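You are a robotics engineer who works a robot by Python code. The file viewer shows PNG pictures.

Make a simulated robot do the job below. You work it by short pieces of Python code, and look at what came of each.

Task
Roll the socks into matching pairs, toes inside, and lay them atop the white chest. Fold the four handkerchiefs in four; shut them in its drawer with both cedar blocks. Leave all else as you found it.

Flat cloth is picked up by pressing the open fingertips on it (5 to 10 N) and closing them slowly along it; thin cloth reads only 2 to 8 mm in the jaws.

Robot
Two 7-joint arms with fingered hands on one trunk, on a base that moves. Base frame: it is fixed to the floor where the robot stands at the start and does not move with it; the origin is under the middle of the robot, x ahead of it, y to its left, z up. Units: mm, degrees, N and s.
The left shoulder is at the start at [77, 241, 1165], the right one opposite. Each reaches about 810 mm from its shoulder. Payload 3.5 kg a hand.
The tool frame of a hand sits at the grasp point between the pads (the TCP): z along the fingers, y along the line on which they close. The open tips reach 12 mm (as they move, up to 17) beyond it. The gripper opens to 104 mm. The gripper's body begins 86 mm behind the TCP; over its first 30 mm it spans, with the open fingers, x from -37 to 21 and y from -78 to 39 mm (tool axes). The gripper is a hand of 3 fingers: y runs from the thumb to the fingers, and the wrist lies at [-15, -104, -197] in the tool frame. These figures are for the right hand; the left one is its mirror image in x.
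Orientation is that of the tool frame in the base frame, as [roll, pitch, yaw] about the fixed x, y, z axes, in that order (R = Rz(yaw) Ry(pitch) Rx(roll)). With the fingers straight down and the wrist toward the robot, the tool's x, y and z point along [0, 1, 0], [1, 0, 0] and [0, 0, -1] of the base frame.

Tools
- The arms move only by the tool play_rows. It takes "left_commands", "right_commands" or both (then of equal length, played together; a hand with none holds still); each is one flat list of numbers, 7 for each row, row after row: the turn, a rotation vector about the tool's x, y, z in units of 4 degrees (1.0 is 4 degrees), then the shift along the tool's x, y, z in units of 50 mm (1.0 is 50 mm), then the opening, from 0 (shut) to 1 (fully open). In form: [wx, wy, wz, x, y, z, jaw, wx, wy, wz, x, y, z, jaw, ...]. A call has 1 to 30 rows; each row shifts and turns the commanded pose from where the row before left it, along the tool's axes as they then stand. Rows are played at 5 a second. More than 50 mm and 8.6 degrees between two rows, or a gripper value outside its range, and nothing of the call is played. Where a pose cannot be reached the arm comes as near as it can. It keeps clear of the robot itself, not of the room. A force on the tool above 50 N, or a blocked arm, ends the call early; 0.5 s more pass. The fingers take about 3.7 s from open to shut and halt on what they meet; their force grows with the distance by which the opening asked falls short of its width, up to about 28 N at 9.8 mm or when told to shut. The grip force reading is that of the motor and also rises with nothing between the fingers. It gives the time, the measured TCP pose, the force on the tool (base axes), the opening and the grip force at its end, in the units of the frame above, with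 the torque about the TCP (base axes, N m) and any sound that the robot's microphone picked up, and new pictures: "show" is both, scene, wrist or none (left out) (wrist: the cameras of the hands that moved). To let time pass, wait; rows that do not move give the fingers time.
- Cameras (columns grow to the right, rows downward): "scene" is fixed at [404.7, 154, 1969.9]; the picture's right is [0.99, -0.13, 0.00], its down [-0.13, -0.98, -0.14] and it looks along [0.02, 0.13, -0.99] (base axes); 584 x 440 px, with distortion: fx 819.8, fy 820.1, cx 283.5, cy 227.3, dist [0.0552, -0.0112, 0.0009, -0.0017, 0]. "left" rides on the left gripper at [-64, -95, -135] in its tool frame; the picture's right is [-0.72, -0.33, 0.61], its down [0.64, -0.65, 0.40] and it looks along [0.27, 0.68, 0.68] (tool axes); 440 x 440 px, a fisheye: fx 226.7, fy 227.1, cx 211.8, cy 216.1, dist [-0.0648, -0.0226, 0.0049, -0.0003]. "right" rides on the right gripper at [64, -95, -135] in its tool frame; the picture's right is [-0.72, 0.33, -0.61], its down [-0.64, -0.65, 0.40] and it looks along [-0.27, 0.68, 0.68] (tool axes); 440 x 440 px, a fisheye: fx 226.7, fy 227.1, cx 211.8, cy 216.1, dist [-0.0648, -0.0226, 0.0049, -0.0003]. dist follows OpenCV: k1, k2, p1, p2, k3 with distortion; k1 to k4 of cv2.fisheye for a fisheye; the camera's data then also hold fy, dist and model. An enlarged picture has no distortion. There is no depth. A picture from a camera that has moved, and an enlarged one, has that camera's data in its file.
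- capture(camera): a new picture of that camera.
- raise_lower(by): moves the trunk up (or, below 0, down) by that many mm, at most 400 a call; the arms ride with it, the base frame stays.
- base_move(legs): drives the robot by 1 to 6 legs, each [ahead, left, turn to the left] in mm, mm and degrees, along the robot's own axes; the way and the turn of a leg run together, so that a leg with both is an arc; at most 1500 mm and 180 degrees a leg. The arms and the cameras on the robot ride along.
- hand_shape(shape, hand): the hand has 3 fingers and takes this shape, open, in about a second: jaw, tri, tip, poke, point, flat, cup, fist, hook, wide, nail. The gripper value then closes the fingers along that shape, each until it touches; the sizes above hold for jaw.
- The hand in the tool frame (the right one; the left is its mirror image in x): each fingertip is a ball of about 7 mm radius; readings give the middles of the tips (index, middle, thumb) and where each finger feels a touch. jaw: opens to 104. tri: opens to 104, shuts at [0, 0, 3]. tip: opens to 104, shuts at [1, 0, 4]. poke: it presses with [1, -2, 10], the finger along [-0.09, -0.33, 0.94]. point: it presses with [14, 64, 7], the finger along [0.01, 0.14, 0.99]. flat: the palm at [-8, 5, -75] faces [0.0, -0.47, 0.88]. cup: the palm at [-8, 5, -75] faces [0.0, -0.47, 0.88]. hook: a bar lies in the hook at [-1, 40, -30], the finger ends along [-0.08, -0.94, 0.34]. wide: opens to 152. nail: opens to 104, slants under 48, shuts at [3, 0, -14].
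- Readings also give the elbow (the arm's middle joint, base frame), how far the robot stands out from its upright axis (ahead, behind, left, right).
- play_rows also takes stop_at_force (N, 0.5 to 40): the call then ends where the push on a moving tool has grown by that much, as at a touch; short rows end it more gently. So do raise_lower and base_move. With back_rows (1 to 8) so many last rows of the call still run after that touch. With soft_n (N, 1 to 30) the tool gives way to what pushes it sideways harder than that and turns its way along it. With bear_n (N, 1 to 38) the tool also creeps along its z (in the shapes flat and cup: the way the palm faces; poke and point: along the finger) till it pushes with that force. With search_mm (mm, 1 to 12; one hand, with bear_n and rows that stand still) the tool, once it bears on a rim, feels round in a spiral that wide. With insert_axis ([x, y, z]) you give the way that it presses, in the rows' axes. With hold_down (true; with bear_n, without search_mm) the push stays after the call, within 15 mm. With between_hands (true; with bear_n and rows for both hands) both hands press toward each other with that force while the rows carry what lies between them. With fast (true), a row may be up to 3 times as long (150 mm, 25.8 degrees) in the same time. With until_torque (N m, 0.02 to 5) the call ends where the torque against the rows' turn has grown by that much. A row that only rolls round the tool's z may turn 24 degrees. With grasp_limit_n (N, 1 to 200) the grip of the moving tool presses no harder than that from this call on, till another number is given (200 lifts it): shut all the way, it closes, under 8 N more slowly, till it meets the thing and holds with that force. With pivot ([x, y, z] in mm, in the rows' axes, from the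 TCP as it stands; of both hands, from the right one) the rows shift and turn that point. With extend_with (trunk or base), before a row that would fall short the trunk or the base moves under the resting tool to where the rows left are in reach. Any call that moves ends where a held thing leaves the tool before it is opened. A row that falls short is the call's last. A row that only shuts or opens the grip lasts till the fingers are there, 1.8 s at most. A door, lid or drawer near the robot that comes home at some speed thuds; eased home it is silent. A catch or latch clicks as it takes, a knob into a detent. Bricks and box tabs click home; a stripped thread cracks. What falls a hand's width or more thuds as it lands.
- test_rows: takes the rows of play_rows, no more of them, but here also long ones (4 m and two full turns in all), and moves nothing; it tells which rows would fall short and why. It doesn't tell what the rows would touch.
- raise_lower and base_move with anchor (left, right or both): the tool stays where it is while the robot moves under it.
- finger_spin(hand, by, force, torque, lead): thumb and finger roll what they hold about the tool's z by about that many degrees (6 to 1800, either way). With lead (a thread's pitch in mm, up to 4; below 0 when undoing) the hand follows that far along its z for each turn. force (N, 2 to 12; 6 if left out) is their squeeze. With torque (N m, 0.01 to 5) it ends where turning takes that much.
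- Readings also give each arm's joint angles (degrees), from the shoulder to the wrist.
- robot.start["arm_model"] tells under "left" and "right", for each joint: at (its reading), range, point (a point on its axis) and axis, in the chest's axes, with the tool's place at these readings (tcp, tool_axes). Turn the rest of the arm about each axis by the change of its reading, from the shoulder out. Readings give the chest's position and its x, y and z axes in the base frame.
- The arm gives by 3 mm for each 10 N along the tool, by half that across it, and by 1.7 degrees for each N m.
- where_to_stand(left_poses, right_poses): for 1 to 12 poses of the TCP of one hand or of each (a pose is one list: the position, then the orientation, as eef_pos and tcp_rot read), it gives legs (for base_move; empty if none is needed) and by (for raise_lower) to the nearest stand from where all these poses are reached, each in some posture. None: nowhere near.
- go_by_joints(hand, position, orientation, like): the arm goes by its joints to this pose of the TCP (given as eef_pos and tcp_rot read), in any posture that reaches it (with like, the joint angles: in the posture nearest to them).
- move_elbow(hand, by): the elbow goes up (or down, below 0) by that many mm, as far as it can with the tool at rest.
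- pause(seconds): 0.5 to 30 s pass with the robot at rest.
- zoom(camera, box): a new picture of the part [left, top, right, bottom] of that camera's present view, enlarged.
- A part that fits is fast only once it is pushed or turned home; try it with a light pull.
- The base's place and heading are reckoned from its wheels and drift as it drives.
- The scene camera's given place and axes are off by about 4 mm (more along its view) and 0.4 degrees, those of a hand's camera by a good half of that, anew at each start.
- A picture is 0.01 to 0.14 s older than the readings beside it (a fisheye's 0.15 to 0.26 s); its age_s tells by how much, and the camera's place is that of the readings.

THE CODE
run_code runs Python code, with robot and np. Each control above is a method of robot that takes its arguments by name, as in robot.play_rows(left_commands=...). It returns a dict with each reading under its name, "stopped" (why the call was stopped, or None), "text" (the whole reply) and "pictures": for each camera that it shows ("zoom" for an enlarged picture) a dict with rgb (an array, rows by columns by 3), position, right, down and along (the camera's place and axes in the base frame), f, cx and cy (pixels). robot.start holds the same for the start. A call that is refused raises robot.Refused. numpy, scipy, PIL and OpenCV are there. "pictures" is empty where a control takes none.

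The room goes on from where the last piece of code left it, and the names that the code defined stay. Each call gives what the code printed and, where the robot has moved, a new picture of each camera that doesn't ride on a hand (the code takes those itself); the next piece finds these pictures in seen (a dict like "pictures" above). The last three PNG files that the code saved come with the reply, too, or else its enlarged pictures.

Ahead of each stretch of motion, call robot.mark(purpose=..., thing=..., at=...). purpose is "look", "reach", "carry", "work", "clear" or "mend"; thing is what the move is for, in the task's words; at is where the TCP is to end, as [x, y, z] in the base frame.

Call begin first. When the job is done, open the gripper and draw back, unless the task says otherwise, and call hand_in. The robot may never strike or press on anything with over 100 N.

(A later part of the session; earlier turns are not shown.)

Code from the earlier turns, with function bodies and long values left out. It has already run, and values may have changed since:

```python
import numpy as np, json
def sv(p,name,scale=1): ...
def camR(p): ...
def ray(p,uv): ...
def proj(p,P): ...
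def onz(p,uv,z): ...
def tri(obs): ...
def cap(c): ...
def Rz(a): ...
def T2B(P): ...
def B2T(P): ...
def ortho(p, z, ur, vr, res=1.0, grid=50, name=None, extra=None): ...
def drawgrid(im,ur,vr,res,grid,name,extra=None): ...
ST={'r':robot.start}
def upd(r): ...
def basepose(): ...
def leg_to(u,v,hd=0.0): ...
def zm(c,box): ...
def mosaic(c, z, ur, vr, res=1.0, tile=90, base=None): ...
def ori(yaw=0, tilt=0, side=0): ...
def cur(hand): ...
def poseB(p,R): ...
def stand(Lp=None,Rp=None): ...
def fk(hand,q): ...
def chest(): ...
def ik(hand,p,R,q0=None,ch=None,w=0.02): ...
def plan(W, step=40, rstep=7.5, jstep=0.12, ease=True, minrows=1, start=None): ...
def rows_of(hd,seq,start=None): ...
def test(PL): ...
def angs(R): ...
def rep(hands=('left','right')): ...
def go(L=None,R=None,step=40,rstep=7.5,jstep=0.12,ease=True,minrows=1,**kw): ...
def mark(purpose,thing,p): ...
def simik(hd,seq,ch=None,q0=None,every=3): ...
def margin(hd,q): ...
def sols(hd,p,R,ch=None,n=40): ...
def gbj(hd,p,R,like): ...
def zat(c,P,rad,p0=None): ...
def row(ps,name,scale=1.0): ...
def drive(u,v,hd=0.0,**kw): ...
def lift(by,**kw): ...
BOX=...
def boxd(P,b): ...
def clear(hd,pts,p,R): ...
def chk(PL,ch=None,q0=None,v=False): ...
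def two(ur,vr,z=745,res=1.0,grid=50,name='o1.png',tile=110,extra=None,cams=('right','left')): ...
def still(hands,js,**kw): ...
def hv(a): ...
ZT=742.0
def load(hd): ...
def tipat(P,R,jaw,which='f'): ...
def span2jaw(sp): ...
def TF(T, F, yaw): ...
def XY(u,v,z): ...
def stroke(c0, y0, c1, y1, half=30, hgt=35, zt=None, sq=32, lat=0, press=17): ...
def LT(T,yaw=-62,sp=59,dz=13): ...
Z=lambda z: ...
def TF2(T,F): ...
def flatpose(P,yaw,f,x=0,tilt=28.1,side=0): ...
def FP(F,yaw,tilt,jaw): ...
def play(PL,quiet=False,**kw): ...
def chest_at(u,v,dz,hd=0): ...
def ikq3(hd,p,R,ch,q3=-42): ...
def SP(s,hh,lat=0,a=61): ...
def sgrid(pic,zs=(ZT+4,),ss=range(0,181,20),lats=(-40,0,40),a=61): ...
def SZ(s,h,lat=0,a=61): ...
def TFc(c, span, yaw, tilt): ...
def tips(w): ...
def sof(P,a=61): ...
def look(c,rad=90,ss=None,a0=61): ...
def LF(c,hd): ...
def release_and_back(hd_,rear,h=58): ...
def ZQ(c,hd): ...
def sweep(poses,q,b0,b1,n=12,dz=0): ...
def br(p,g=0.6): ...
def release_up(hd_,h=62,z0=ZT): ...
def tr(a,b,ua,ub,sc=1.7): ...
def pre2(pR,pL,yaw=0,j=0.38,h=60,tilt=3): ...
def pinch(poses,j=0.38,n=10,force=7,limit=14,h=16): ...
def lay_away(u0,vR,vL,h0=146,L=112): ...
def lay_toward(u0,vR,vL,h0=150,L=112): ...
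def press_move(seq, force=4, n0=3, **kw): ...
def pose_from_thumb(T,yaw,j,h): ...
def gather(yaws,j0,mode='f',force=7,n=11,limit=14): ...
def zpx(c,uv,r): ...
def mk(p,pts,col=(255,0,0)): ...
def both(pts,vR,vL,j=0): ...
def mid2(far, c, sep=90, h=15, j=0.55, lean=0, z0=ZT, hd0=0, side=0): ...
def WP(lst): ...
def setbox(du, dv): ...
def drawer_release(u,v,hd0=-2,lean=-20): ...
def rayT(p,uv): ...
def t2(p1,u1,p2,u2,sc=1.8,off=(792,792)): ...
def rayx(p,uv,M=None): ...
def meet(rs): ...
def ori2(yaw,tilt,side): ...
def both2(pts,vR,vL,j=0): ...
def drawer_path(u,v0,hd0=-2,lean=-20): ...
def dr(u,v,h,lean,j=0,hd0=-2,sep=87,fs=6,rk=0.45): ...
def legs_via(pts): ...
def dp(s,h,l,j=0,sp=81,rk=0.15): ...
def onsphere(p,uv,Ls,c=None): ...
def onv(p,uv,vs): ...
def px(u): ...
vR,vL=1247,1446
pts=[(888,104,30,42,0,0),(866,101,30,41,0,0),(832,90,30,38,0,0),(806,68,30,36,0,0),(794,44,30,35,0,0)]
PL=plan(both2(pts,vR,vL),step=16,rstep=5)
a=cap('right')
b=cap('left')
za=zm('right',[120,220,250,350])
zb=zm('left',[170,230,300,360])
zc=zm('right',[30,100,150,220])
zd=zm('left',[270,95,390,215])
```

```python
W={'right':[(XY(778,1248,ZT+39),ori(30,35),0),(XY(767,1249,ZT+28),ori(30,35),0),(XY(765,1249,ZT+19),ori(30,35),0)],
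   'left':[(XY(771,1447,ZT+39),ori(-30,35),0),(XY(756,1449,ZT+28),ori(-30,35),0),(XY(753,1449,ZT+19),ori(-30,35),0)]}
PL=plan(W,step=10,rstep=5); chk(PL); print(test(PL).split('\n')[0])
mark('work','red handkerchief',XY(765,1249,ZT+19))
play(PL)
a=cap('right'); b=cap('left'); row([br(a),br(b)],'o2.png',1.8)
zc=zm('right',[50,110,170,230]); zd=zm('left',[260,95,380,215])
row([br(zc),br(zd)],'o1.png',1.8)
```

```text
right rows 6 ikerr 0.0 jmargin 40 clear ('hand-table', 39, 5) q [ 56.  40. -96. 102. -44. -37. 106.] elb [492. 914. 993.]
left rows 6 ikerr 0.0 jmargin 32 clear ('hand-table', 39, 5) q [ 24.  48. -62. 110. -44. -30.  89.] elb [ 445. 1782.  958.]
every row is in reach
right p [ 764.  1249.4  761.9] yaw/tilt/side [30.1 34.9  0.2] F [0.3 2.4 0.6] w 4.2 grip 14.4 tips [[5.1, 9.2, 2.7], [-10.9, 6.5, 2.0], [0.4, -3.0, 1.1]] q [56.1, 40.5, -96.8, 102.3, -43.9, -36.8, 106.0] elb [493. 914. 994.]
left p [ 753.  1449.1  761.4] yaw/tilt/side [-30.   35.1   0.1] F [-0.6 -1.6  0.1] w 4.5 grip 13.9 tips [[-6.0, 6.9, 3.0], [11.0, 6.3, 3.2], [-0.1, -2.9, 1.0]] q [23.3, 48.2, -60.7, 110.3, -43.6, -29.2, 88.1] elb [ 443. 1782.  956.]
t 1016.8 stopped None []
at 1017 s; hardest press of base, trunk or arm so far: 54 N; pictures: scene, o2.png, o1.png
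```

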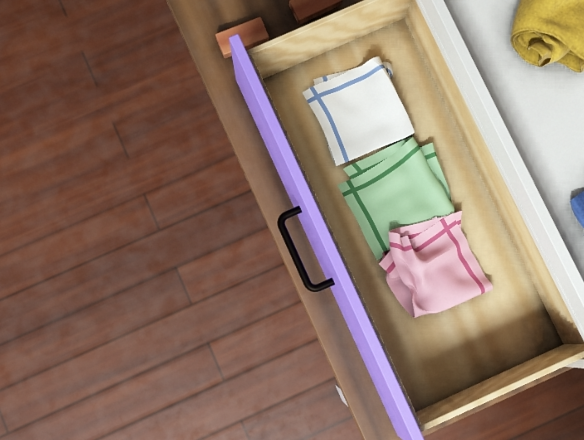

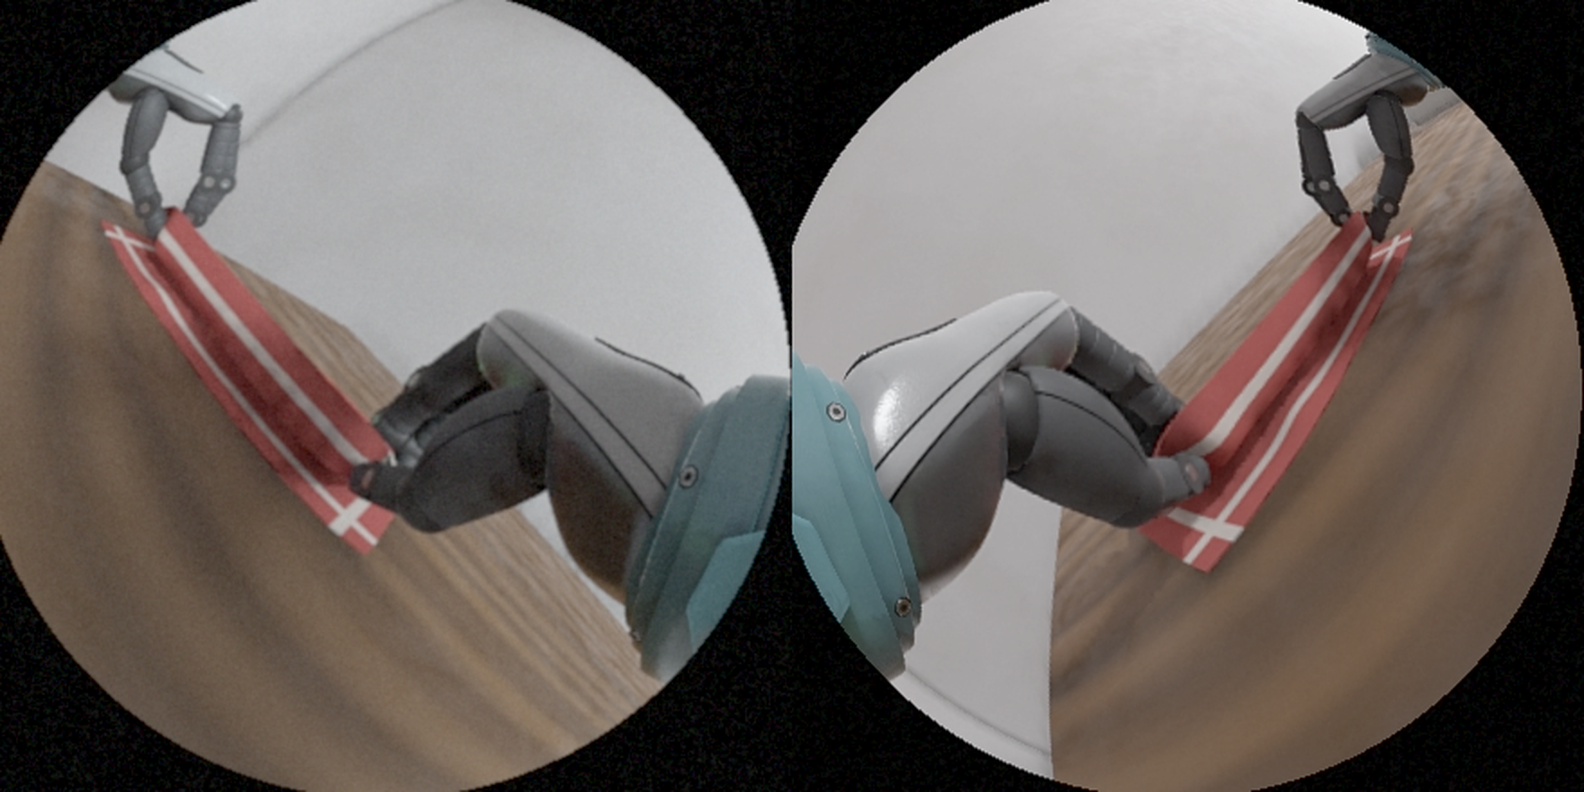

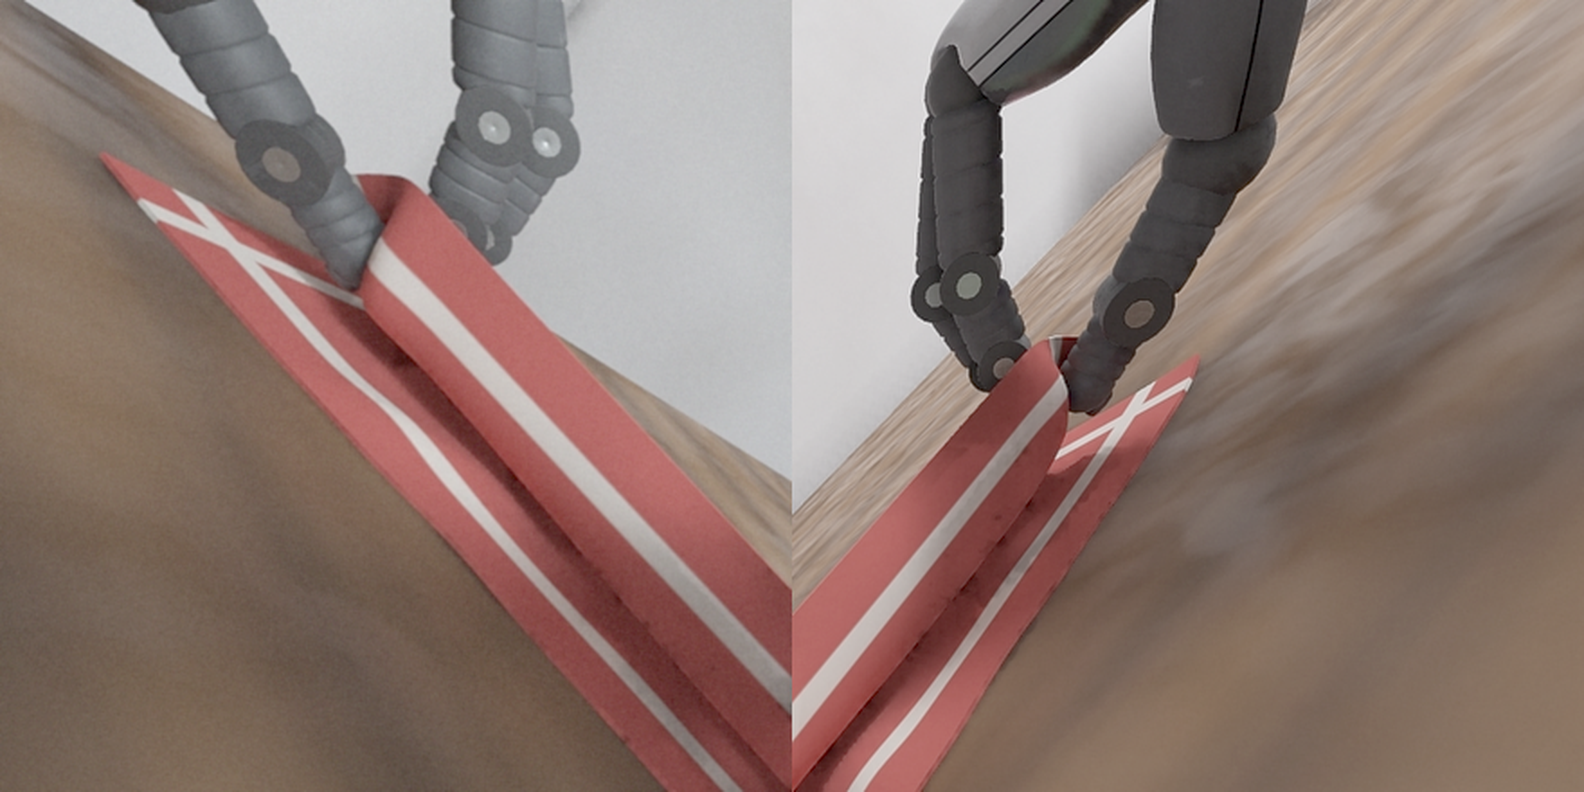

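```python
pr=cur('right')[0]; pl=cur('left')[0]
mark('clear','red handkerchief',pr+[-18,-45,12])
PL=plan({'right':[(pr+[0,0,4],None,0.22)],'left':[(pl+[0,0,4],None,0.22)]},jstep=0.06,minrows=5); play(PL,quiet=True)
PL=plan({'right':[(pr+[-6,-14,6],None,0.26),(pr+[-18,-45,12],None,0.28)],'left':[(pl+[-6,14,6],None,0.26),(pl+[-18,45,12],None,0.28)]},step=12); chk(PL); play(PL)
a=cap('right'); b=cap('left'); row([br(a),br(b)],'o2.png',1.8)
```

```text
right rows 5 ikerr 0.0 jmargin 36 clear ('hand-table', 44, 0) q [ 55.  50. -96. 108. -48. -34. 109.] elb [ 465.  878. 1013.]
left rows 5 ikerr 0.0 jmargin 29 clear ('hand-table', 44, 0) q [ 19.  57. -58. 115. -50. -27.  97.] elb [ 423. 1816.  988.]
right p [ 745.7 1204.4  773.9] yaw/tilt/side [30.  34.9  0.2] F [ 0.2 -0.4  1.1] w 29.7 grip 0.1 tips [[5.8, 20.8, 3.9], [-10.9, 20.8, 4.6], [-0.6, -21.6, 3.0]] q [55.5, 49.7, -96.6, 108.4, -48.2, -34.6, 109.4] elb [ 466.  878. 1014.]
left p [ 734.8 1494.9  773.4] yaw/tilt/side [-30.1  35.1   0.1] F [-0.8  1.4 -0.3] w 29.0 grip 0.0 tips [[-6.5, 21.5, 4.6], [11.4, 22.0, 3.9], [0.2, -22.8, 3.0]] q [17.6, 57.1, -56.5, 115.1, -49.8, -26.7, 96.7] elb [ 421. 1816.  987.]
t 1020.4 stopped None []
at 1020 s; hardest press of base, trunk or arm so far: 54 N; pictures: scene, o2.png
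```

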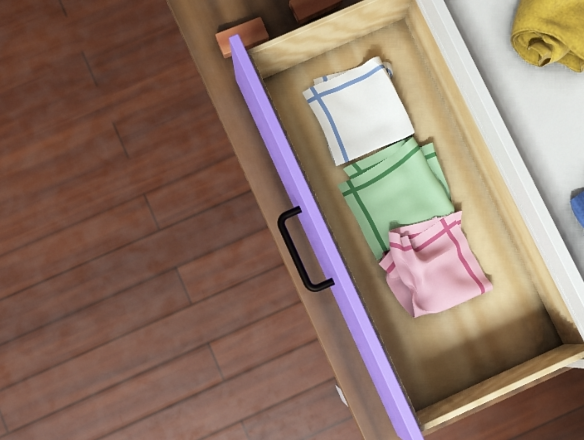

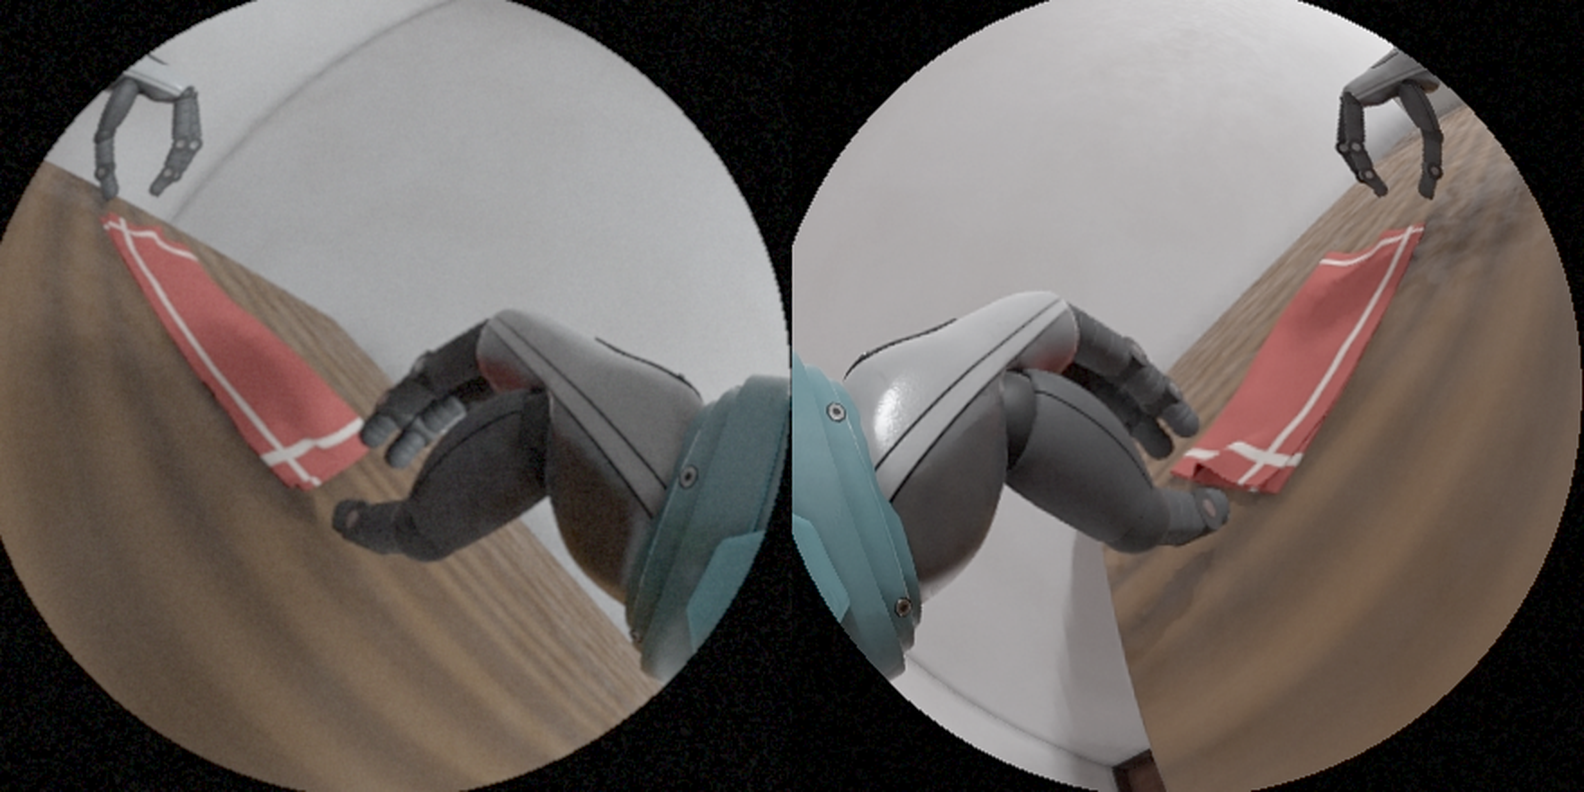

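```python
pr=cur('right')[0]; pl=cur('left')[0]
c=(797,1350)
m1=mid2('right',c,sep=78,h=115,j=0.55,hd0=2.5); m2=mid2('right',c,sep=78,h=16,j=0.55,hd0=2.5)
W={'right':[(pr+[10,10,45],ori(42,26),0.33),(XY(805,1275,ZT+115),ori(70,10),0.45),m1['right'],m2['right']],
   'left':[(pl+[0,-10,45],ori(-42,26),0.33),(XY(750,1420,ZT+115),ori(-68,10),0.45),m1['left'],m2['left']]}
PL=plan(W,step=30,rstep=7); chk(PL); print(test(PL))
print(basepose(),chest()[0])
```

```text
right rows 16 ikerr 4.1 jmargin 8 clear ('hand-table', 68, 15) q [  81.  -15. -135.   11.  -12.   59.   88.] elb [ 599. 1176. 1057.]
left rows 16 ikerr 0.1 jmargin 2 clear ('hand-table', 68, 0) q [ 103.   13. -143.   82.   -4.   15.   92.] elb [ 663. 1607. 1164.]
right hand would fall short: row 16 (row 16: the arm is stretched; short by 13.0 mm and 0.0 degrees; the last pose is in reach with the trunk moved by -100.0 mm; with extend_with the robot looks for a place from which the rows are in reach)
left fingertips at the last pose, as now bent (base frame): [[358.0, 1483.0, 754.0], [375.0, 1488.0, 754.0], [350.0, 1526.0, 755.0]]
right fingertips at the last pose, as now bent (base frame): [[418.0, 1549.0, 753.0], [435.0, 1554.0, 753.0], [438.0, 1510.0, 755.0]]
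[-114.1 1367.7   12. ] [ 324.03 1340.83 1169.3 ]
at 1020 s; hardest press of base, trunk or arm so far: 54 N; pictures: scene
```

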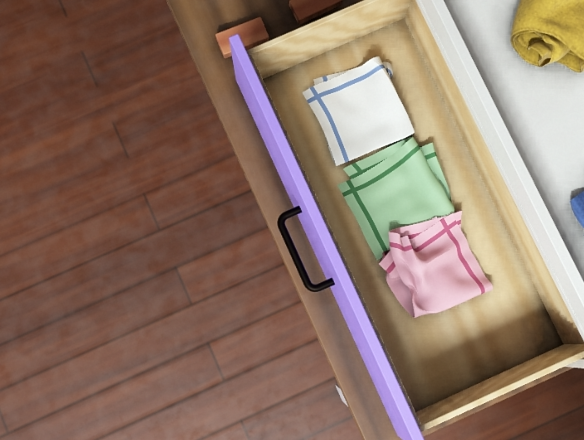

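```python
m1=mid2('right',(755,1350),sep=78,h=115,j=0.55,hd0=2.5)
W={'right':[(pr+[6,10,45],ori(42,26),0.33),(XY(775,1275,ZT+115),ori(70,10),0.45),m1['right']],
   'left':[(pl+[-4,-10,45],ori(-42,26),0.33),(XY(720,1420,ZT+115),ori(-68,10),0.45),m1['left']]}
PL=plan(W,step=30,rstep=7); chk(PL); t=test(PL); print(t.split('\n')[0])
if t.startswith('every'):
    mark('reach','red handkerchief',XY(836,1352,ZT+115))
    play(PL)
    drive(309,1346,-4)
    two((690,910),(1180,1520),z=748,res=0.45,name='o1.png')
    rep(['right','left'])
```

```text
right rows 12 ikerr 0.0 jmargin 10 clear ('hand-table', 69, 0) q [ 109.    0. -136.   64.   -9.   38.   99.] elb [ 628. 1097. 1199.]
left rows 12 ikerr 0.1 jmargin 3 clear ('hand-table', 69, 0) q [ 106.   29. -121.  104.  104.  -26.  -21.] elb [ 644. 1686. 1186.]
every row is in reach
right p [ 794.4 1352.1  856.6] yaw/tilt/side [92.7 -0.2  0.3] F [0.8 0.5 0.4] w 56.0 grip 0.0 tips [[5.4, 35.0, 4.4], [-11.3, 35.9, 4.6], [-0.1, -35.6, 2.8]] q [108.2, 0.7, -134.3, 63.7, -13.2, 39.2, 101.7] elb [ 628. 1095. 1194.]
left p [ 716.  1348.1  856.8] yaw/tilt/side [-87.7  -0.   -0.3] F [-0.5  1.   0.3] w 55.6 grip 0.1 tips [[-5.9, 34.9, 4.0], [11.0, 35.4, 4.2], [-0.4, -35.7, 2.5]] q [123.4, 13.8, -146.9, 103.7, 6.9, 10.4, 91.0] elb [ 644. 1616. 1266.]
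t 1023.6 stopped None []
base [ 309.67 1341.51] -4.0 stopped None
right p [ 835.  1351.8  857.4] yaw/tilt/side [92.7 -0.2  0.1] F [0.7 0.5 0.4] w 56.0 grip 0.0 tips [[5.4, 35.0, 4.4], [-11.3, 35.9, 4.6], [-0.1, -35.6, 2.8]] q [108.4, 0.9, -134.3, 64.2, -13.2, 38.7, 101.7] elb [ 669. 1094. 1195.]
left p [ 757.2 1347.7  857. ] yaw/tilt/side [-87.7   0.1  -0.3] F [-0.6  0.9  0.3] w 55.6 grip 0.1 tips [[-5.9, 34.9, 4.0], [11.0, 35.4, 4.2], [-0.4, -35.7, 2.5]] q [123.4, 13.9, -146.8, 103.7, 6.9, 10.4, 90.9] elb [ 686. 1616. 1266.]
t 1025.0 stopped None []
at 1025 s; hardest press of base, trunk or arm so far: 54 N; pictures: scene, o1.png
```

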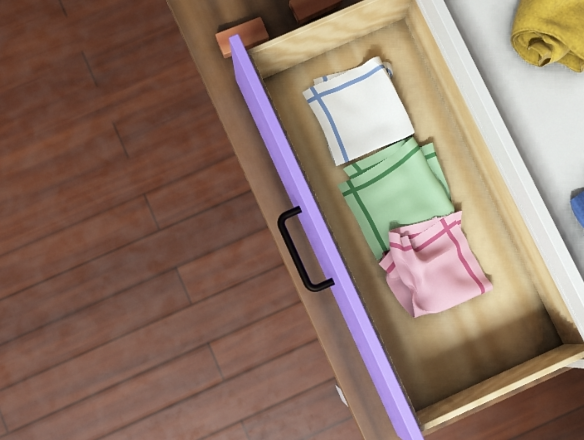

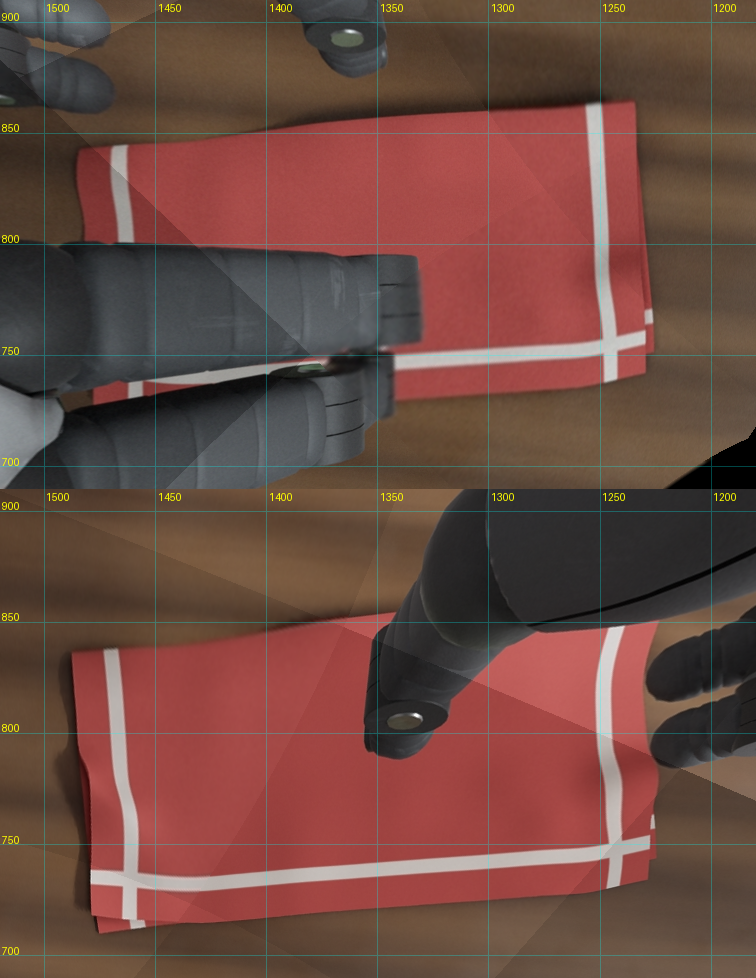

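```python
m2=mid2('right',(793,1355),sep=76,h=16,j=0.55,hd0=4.5)
PL=plan(WP([mid2('right',(794,1354),sep=76,h=55,j=0.55,hd0=4.5),m2]),step=22,rstep=6); chk(PL); t=test(PL); print(t.split('\n')[0])
if t.startswith('every'):
    mark('reach','red handkerchief',m2['right'][0])
    play(PL)
    mark('work','red handkerchief',m2['right'][0])
    gather({'right':94.5,'left':-85.5},0.55,mode='c',n=12)
    a=cap('right'); b=cap('left'); row([br(a),br(b)],'o2.png',1.8)
```

```text
right rows 6 ikerr 0.0 jmargin 13 clear ('hand-table', 68, 5) q [  92.   -4. -134.   48.  -15.   40.   93.] elb [ 664. 1119. 1109.]
left rows 6 ikerr 0.0 jmargin 2 clear ('hand-table', 68, 5) q [ 105.   15. -144.   95.  -10.    4.   98.] elb [ 702. 1620. 1175.]
every row is in reach
right p [ 831.3 1358.   757.9] yaw/tilt/side [94.5 -0.1  0.1] F [0.7 0.6 0.6] w 56.0 grip 0.0 tips [[5.4, 35.0, 4.4], [-11.3, 35.9, 4.6], [-0.1, -35.6, 2.8]] q [88.4, -0.9, -122.9, 48.3, -31.8, 42.1, 100.7] elb [ 663. 1107. 1094.]
left p [ 755.5 1351.8  757.8] yaw/tilt/side [-85.5  -0.   -0.2] F [-0.3  0.6  0.3] w 55.6 grip 0.0 tips [[-5.9, 34.9, 4.0], [11.0, 35.4, 4.2], [-0.4, -35.7, 2.5]] q [105.8, 14.6, -144.7, 94.9, 3.7, 4.0, 85.4] elb [ 703. 1617. 1177.]
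t 1026.6 stopped None []
right p [ 831.2 1358.6  752.4] yaw/tilt/side [94.4  0.2  0. ] F [0.3 0.8 7.4] w 13.6 grip 14.0 tips [[4.9, 10.6, 2.8], [-11.6, 12.1, 2.5], [1.3, -5.8, -0.6]] q [87.2, -1.3, -122.5, 46.8, -31.7, 42.2, 99.8] elb [ 661. 1109. 1088.]
left p [ 756.  1351.1  752.8] yaw/tilt/side [-85.5   0.1   0. ] F [-0.2  1.   7.9] w 10.8 grip 13.8 tips [[-5.9, 10.4, 2.6], [10.6, 10.5, 2.8], [-0.7, -5.8, 1.1]] q [104.6, 14.6, -144.3, 94.0, 3.6, 4.0, 84.8] elb [ 703. 1617. 1171.]
t 1030.4 stopped None []
at 1030 s; hardest press of base, trunk or arm so far: 54 N; pictures: scene, o2.png
```

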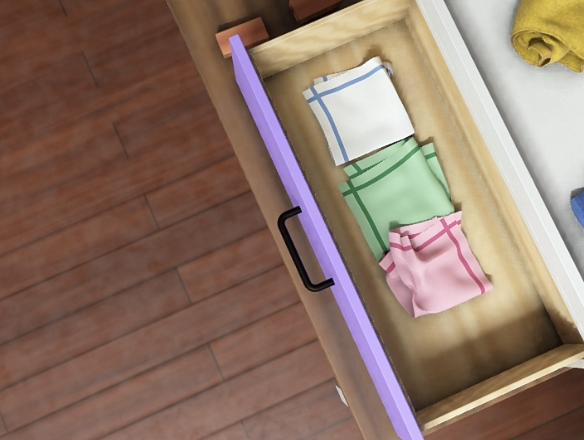

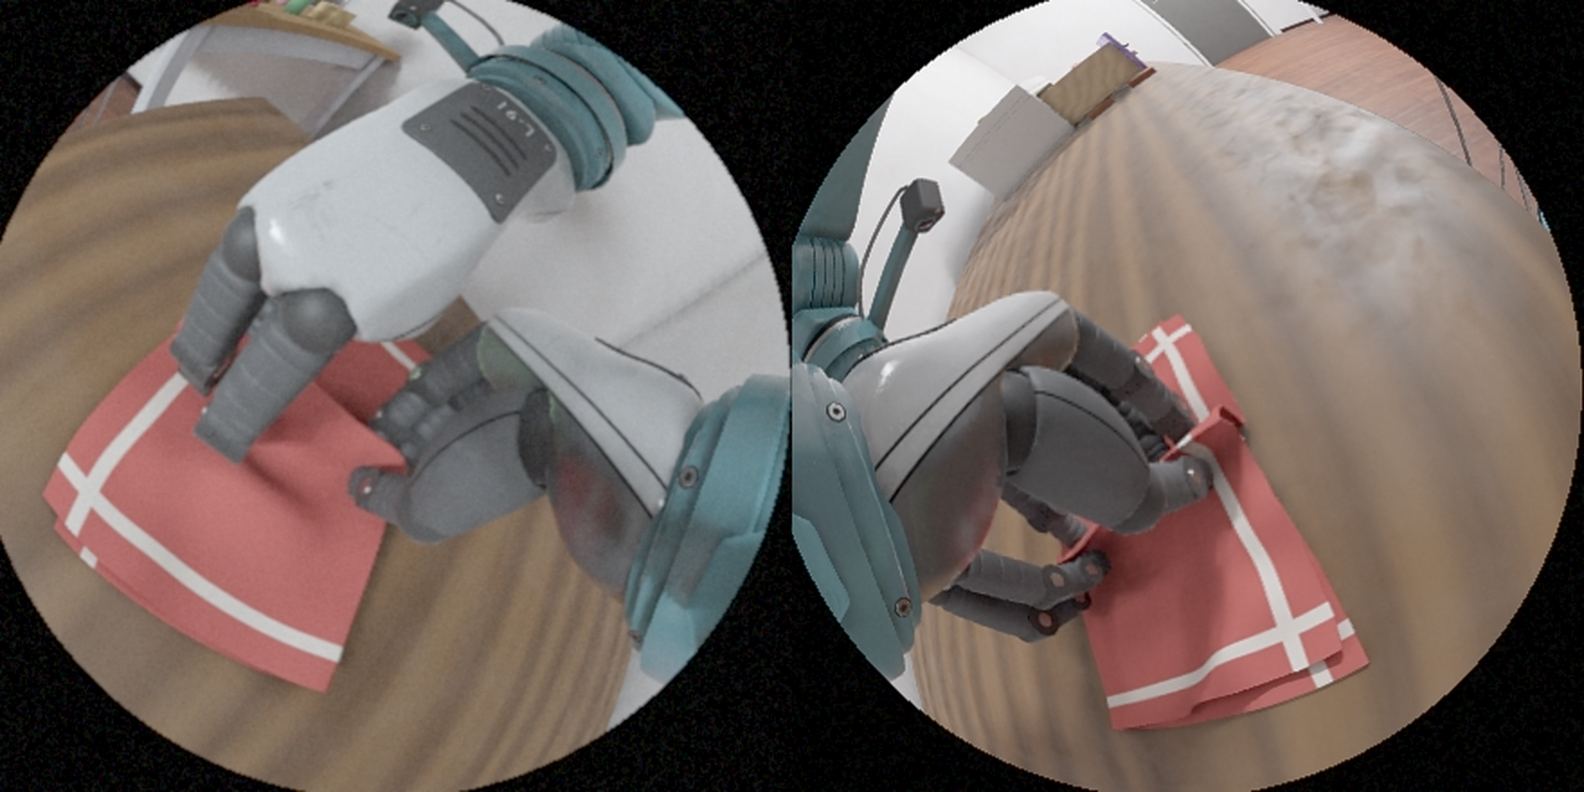

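```python
L=[mid2('right',(793,1355),sep=76,h=60,j=0,hd0=4.5),mid2('right',(790,1354),sep=76,h=160,j=0,hd0=3),mid2('right',(780,1342),sep=76,h=290,j=0,hd0=-4)]
PL=plan(WP(L),step=20,rstep=5); chk(PL); t=test(PL); print(t.split('\n')[0])
if t.startswith('every'):
    mark('work','red handkerchief',L[-1]['right'][0])
    play(PL)
    za=zm('right',[50,135,260,345]); zb=zm('left',[130,170,330,370])
    row([br(za),br(zb)],'o1.png',1.8)
```

```text
right rows 17 ikerr 0.0 jmargin 23 clear ('hand-table', 73, 0) q [ 128.   12. -123.   80.  -26.   45.  128.] elb [ 634. 1042. 1297.]
left rows 17 ikerr 0.0 jmargin 2 clear ('hand-table', 74, 0) q [ 147.   19. -140.  107.   -7.   32.  114.] elb [ 620. 1644. 1366.]
every row is in reach
right p [ 817.8 1339.8 1028.3] yaw/tilt/side [86.2 -0.3 -0.2] F [-0.7  0.7  0. ] w 8.0 grip 13.7 tips [[6.0, 10.2, 3.7], [-11.8, 10.8, 3.5], [0.9, -6.1, 0.8]] q [126.2, 12.8, -119.9, 80.3, -30.9, 45.7, 130.8] elb [ 638. 1037. 1289.]
left p [ 741.7 1345.5 1028.8] yaw/tilt/side [-94.2  -0.2   0. ] F [0.4 0.6 0.1] w 8.4 grip 14.4 tips [[-5.9, 10.4, 2.6], [11.2, 10.0, 2.2], [-0.7, -5.8, 1.1]] q [147.6, 17.8, -141.4, 107.5, -3.2, 31.5, 110.6] elb [ 619. 1639. 1370.]
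t 1034.3 stopped None []
at 1034 s; hardest press of base, trunk or arm so far: 54 N; pictures: scene, o1.png
```

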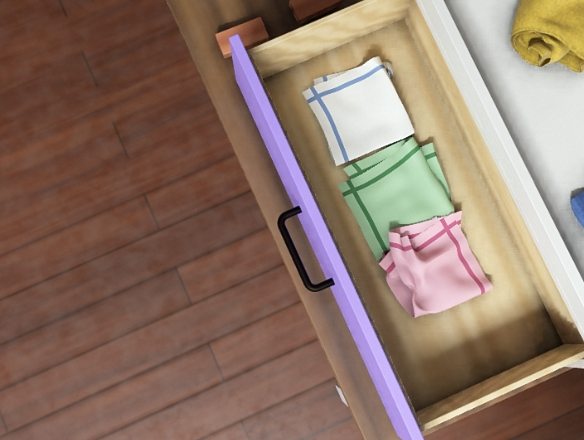

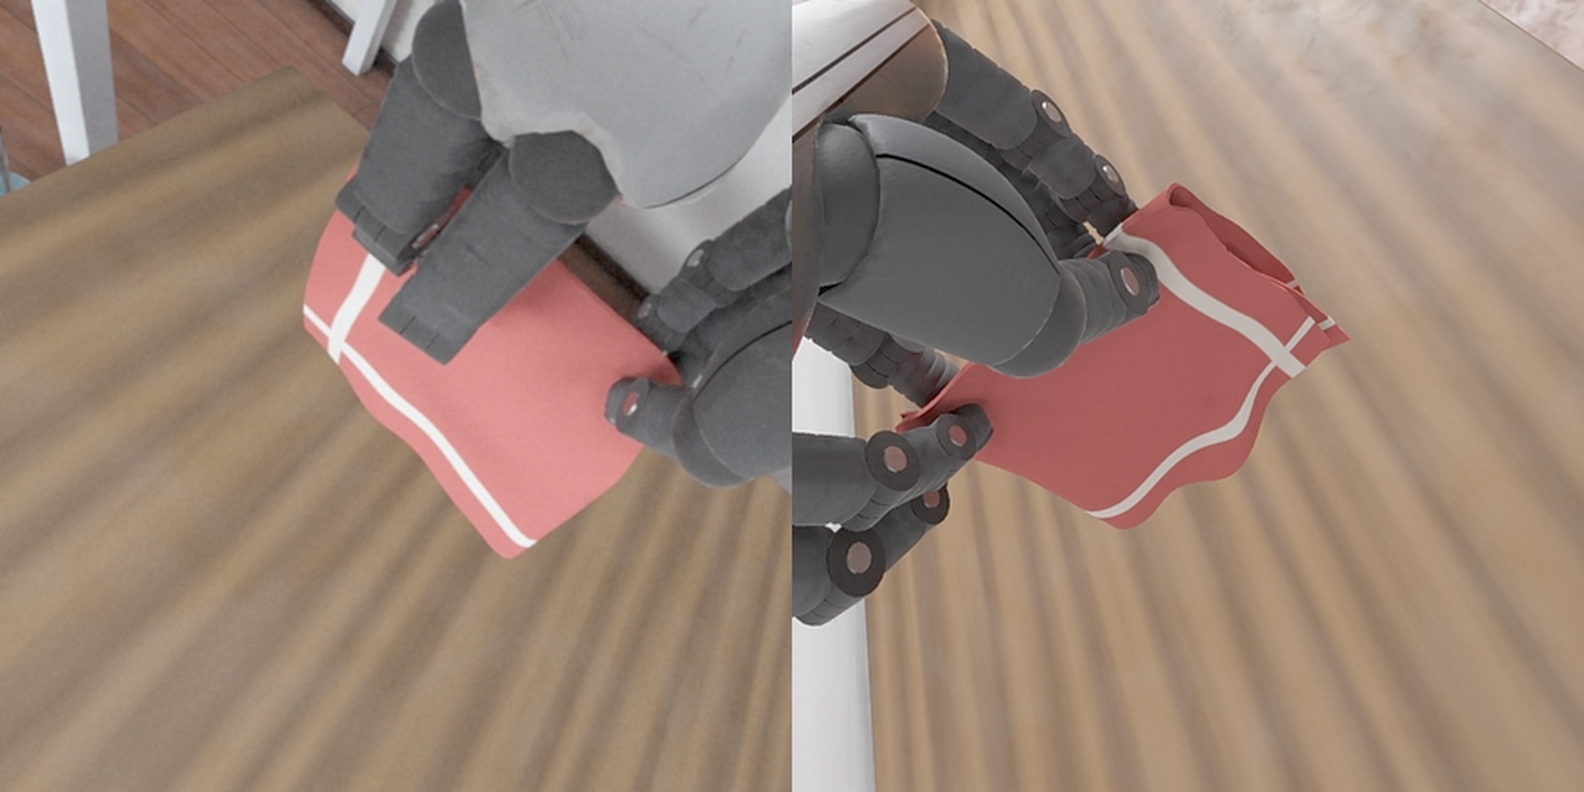

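```python
two((520,810),(-150,500),z=772,res=0.45,name='o1.png',cams=('scene',))
z1=zm('scene',[360,190,510,340]); z2=zm('scene',[290,45,460,215]); row([z1,z2],'o2.png',1.8)
```

```text
at 1035 s; hardest press of base, trunk or arm so far: 54 N; pictures: o1.png
```

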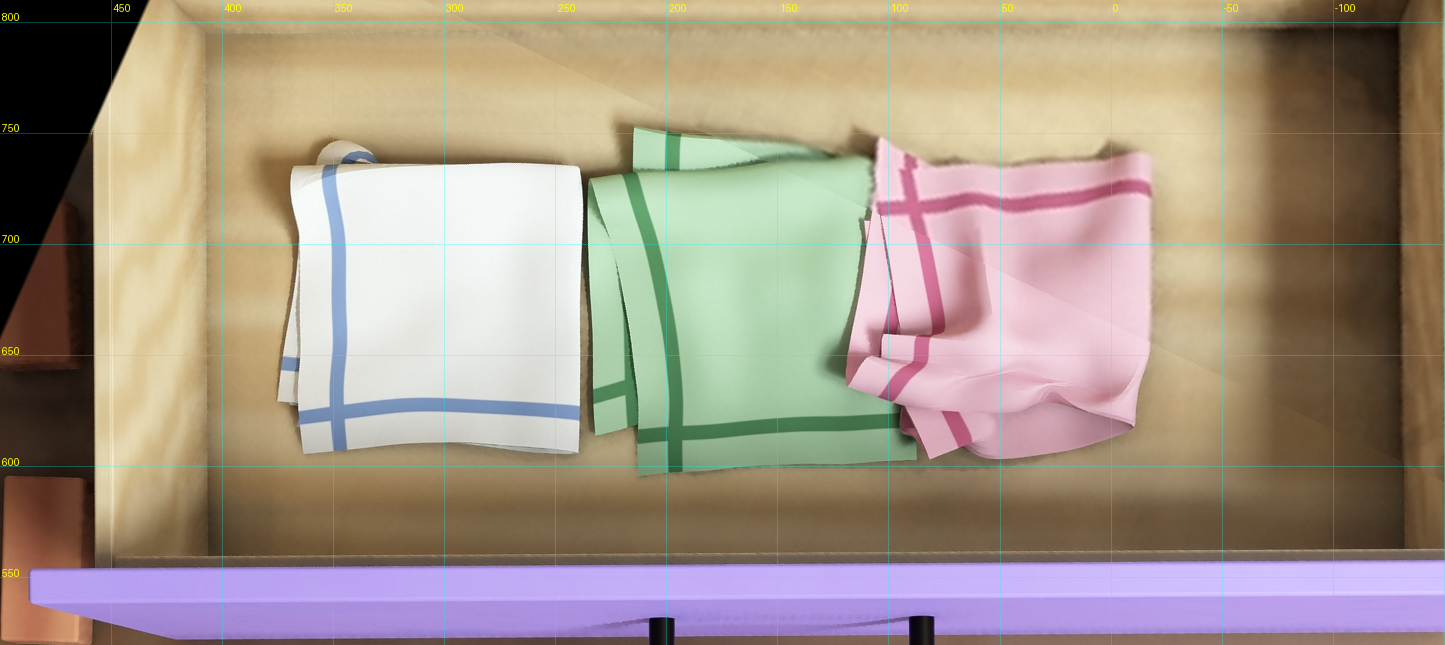

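```python
setbox(-50,-38)
poses={hd:(*cur(hd),0) for hd in ('right','left')}
q={hd:np.array(ST['r'][hd+'_joint angles'],float) for hd in ('right','left')}
sweep(poses,q,(309.7,1341.5,-4),(175,620,-3))
sweep(poses,q,(309.7,1341.5,-4),(175,340,-2.5))
lg=legs_via([(175,620,-3),(175,340,-2.5)]); print(lg)
mark('carry','red handkerchief',XY(683,322,1029))
r=upd(robot.base_move(legs=lg)); print(r['stopped'],B2T([*basepose()[:2],0]),basepose()[2]-16); rep(['right','left'])
s=r['pictures']['scene']; row([s],'o2.png',1.6)
two((480,780),(100,450),z=772,res=0.5,name='o1.png')
```

```text
right sweep ('hand-chest', 221, np.float64(1.0)) end [ 683.  627. 1028.]
left sweep ('hand-chest', 285, np.float64(1.0)) end [ 607.  632. 1029.]
right sweep ('hand-chest', 119, np.float64(0.91)) end [ 683.  352. 1028.]
left sweep ('hand-chest', 155, np.float64(1.0)) end [ 607.  355. 1029.]
[[-90.56364707935893, -728.3443189911887, 1.0], [13.433875985976304, -279.6775482157862, 0.5]]
None [175.13 337.19   0.  ] -2.0
right p [ 686.   348.  1028.3] yaw/tilt/side [88.2 -0.2 -0.1] F [-0.8  0.9  0.1] w 8.0 grip 13.6 tips [[6.0, 10.2, 3.7], [-11.8, 10.8, 3.5], [0.9, -6.1, 0.8]] q [126.2, 12.8, -119.9, 80.2, -30.8, 45.8, 130.8] elb [ 517.   40. 1289.]
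left p [ 609.8  351.2 1028.5] yaw/tilt/side [-92.2  -0.2  -0. ] F [ 0.6  0.9 -0.2] w 8.4 grip 14.1 tips [[-5.9, 10.4, 2.6], [11.2, 10.0, 2.2], [-0.7, -5.8, 1.1]] q [147.6, 17.8, -141.4, 107.5, -3.1, 31.5, 110.6] elb [ 476.  641. 1369.]
t 1041.0 stopped None []
at 1043 s; hardest press of base, trunk or arm so far: 54 N; pictures: scene, o2.png, o1.png
```

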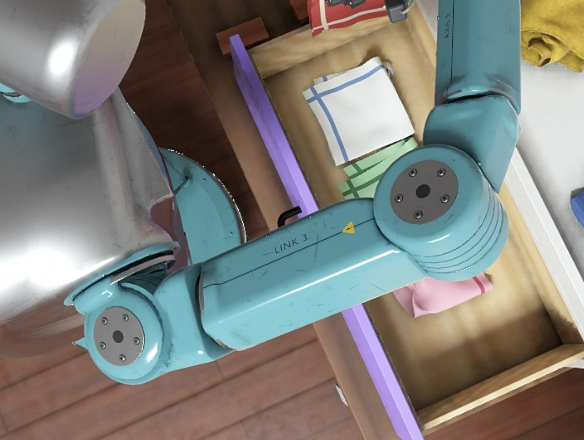

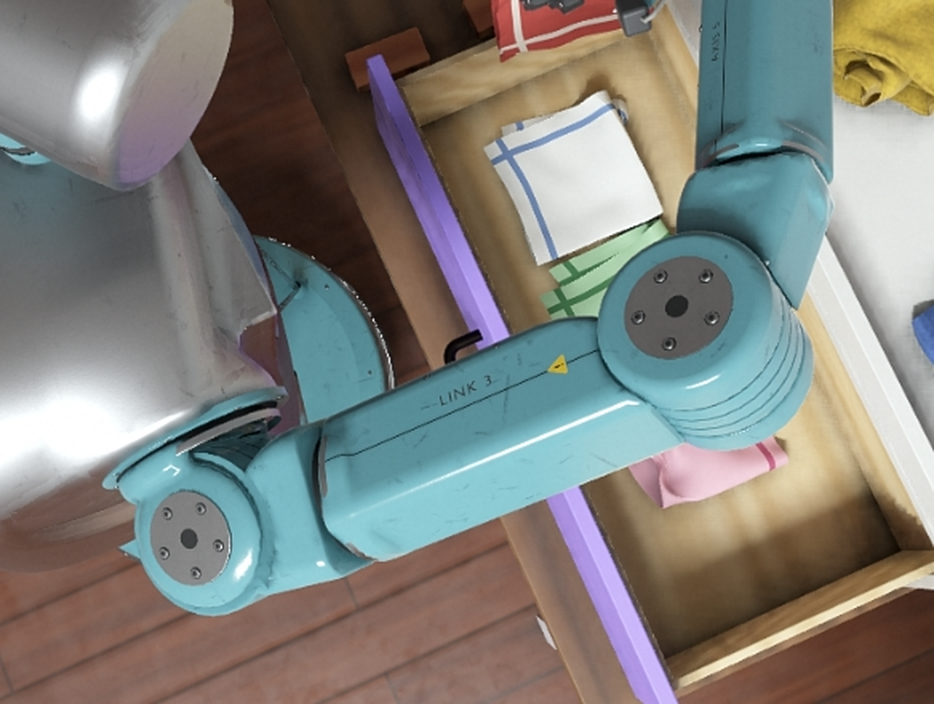

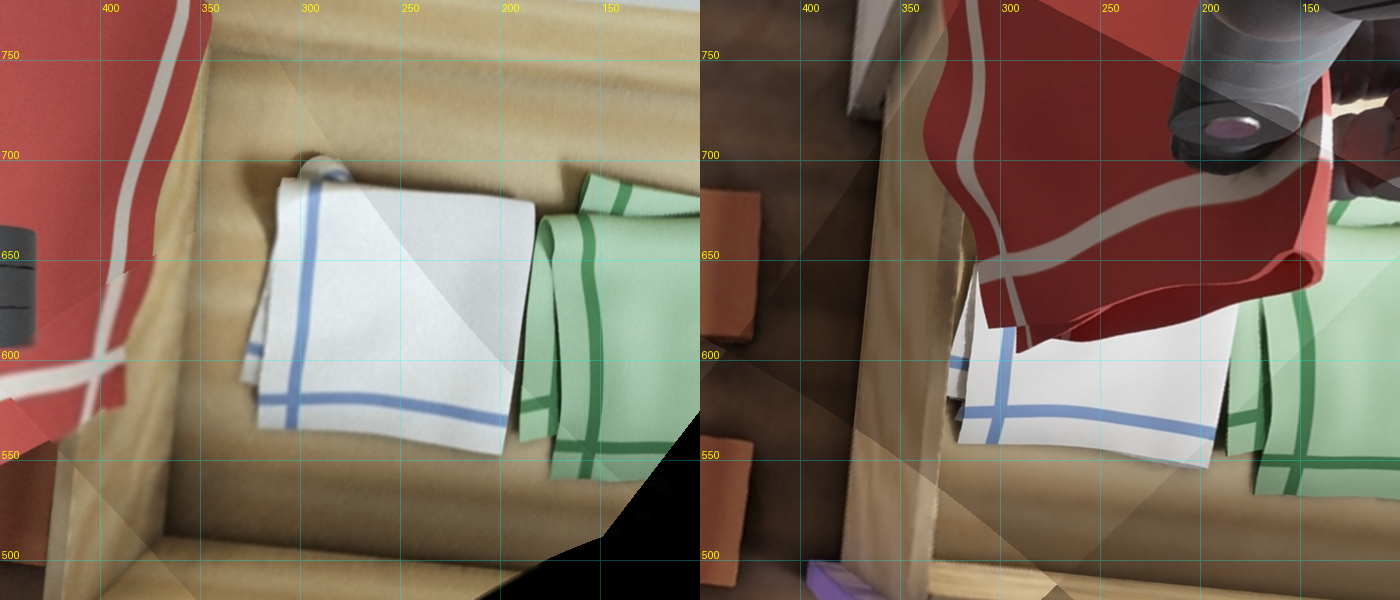

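```python
OD={'a':-6.0,'t':XY(670.5,303,0),'o':XY(620,253,0)}
def t2o(P): return Rz(np.radians(OD['a']))@(np.array(P,float)-OD['t'])+OD['o']
def o2t(P): return (np.array(P,float)-OD['o'])@Rz(np.radians(OD['a']))+OD['t']
def R2o(R): return Rz(np.radians(OD['a']))@R
setbox(0,0); BOX['table']=([495,-200,700],[1185,1615,745])
def clear(hd,pts,p,R):
    m=1 if hd=='right' else -1; out={}
    segs={'upper':(pts[2],pts[3],50),'fore':(pts[3],pts[4],55),'fore2':(pts[4],pts[5],55),'hand':(pts[5],p+R@[0,-25,-100],45),'cam':(p+R@[m*64,-95,-135],p+R@[m*64,-95,-135],25)}
    for n,(a,b,r) in segs.items():
        P=o2t(a+np.linspace(0,1,8)[:,None]*(b-a))
        for k,bx in BOX.items(): out[n+'-'+k]=boxd(P,bx).min()-r
    k=min(out,key=out.get); return k,round(float(out[k]))
def drt(u,v,h,lean,j=0,rk=0.3,sep=76):
    o=t2o([u,v,0]); return dr(o[0],o[1],h,lean,j=j,hd0=OD['a'],sep=sep,rk=rk)
print([o2t(cur(h)[0]).round(0) for h in ('right','left')])
U0,V0=672,362
down=[(0,215,0),(0,165,0),(8,124,-3),(28,109,-6),(60,91,-10),(95,66,-15),(122,43,-18),(135,32,-20)]
PL=plan(WP([drt(U0,V0-s,h,l) for s,h,l in down]),step=20,rstep=5); chk(PL); print(test(PL))
```

```text
[array([ 726.,  404., 1028.]), array([ 650.,  400., 1028.])]
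right rows 19 ikerr 0.0 jmargin 13 clear ('fore2-chest', 21, 18) q [  98.   44. -124.   96.  -45.   23.  103.] elb [ 470. -110. 1144.]
left rows 19 ikerr 0.0 jmargin 2 clear ('cam-front', 22, 18) q [ 105.  -21. -131.   68.  -58.   37.  160.] elb [ 532.  434. 1175.]
every row is in reach
left fingertips at the last pose, as now bent (base frame): [[499.0, 324.0, 792.0], [516.0, 327.0, 792.0], [502.0, 339.0, 799.0]]
right fingertips at the last pose, as now bent (base frame): [[571.0, 356.0, 795.0], [588.0, 360.0, 798.0], [579.0, 341.0, 797.0]]
at 1043 s; hardest press of base, trunk or arm so far: 54 N; pictures: scene
```

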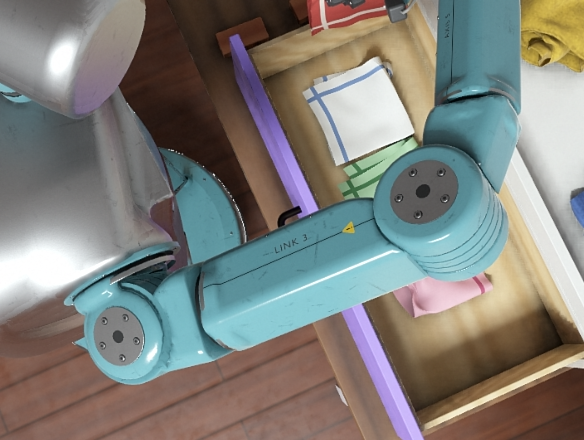

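```python
down=[(-8,248,0),(0,205,0),(0,165,0),(8,124,-3),(28,109,-6),(60,91,-10),(95,66,-15),(122,43,-18),(135,32,-20)]
Wp=[drt(U0,V0-s,h,l) for s,h,l in down]
PL=plan(WP(Wp),step=18,rstep=5); chk(PL); t=test(PL); print(t.split('\n')[0])
if t.startswith('every'):
    mark('carry','red handkerchief',Wp[-1]['right'][0])
    play(PL)
    a=cap('right'); b=cap('left'); row([br(a),br(b)],'o2.png',1.8)
```

```text
right rows 21 ikerr 0.0 jmargin 13 clear ('fore2-chest', 21, 20) q [  98.   44. -124.   96.  -45.   23.  104.] elb [ 470. -110. 1144.]
left rows 21 ikerr 0.0 jmargin 2 clear ('cam-front', 22, 20) q [ 105.  -21. -131.   68.  -58.   37.  160.] elb [ 532.  434. 1175.]
every row is in reach
right p [651.5 173.2 798.3] yaw/tilt/side [83.7  6.1 -6.2] F [0.  0.5 0.4] w 8.0 grip 13.3 tips [[6.0, 10.2, 3.7], [-10.8, 11.1, 4.1], [0.9, -6.1, 0.8]] q [97.3, 44.7, -123.4, 96.1, -45.7, 22.9, 104.1] elb [ 468. -111. 1143.]
left p [575.7 181.2 797.9] yaw/tilt/side [-96.1 -20.   -0.1] F [-0.   0.9  0.3] w 8.4 grip 14.1 tips [[-5.9, 10.4, 2.6], [11.2, 10.0, 2.2], [-0.7, -5.8, 1.1]] q [107.6, -23.5, -135.4, 68.1, -49.0, 34.2, 155.6] elb [ 525.  425. 1186.]
t 1048.1 stopped None []
at 1048 s; hardest press of base, trunk or arm so far: 54 N; pictures: scene, o2.png
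```

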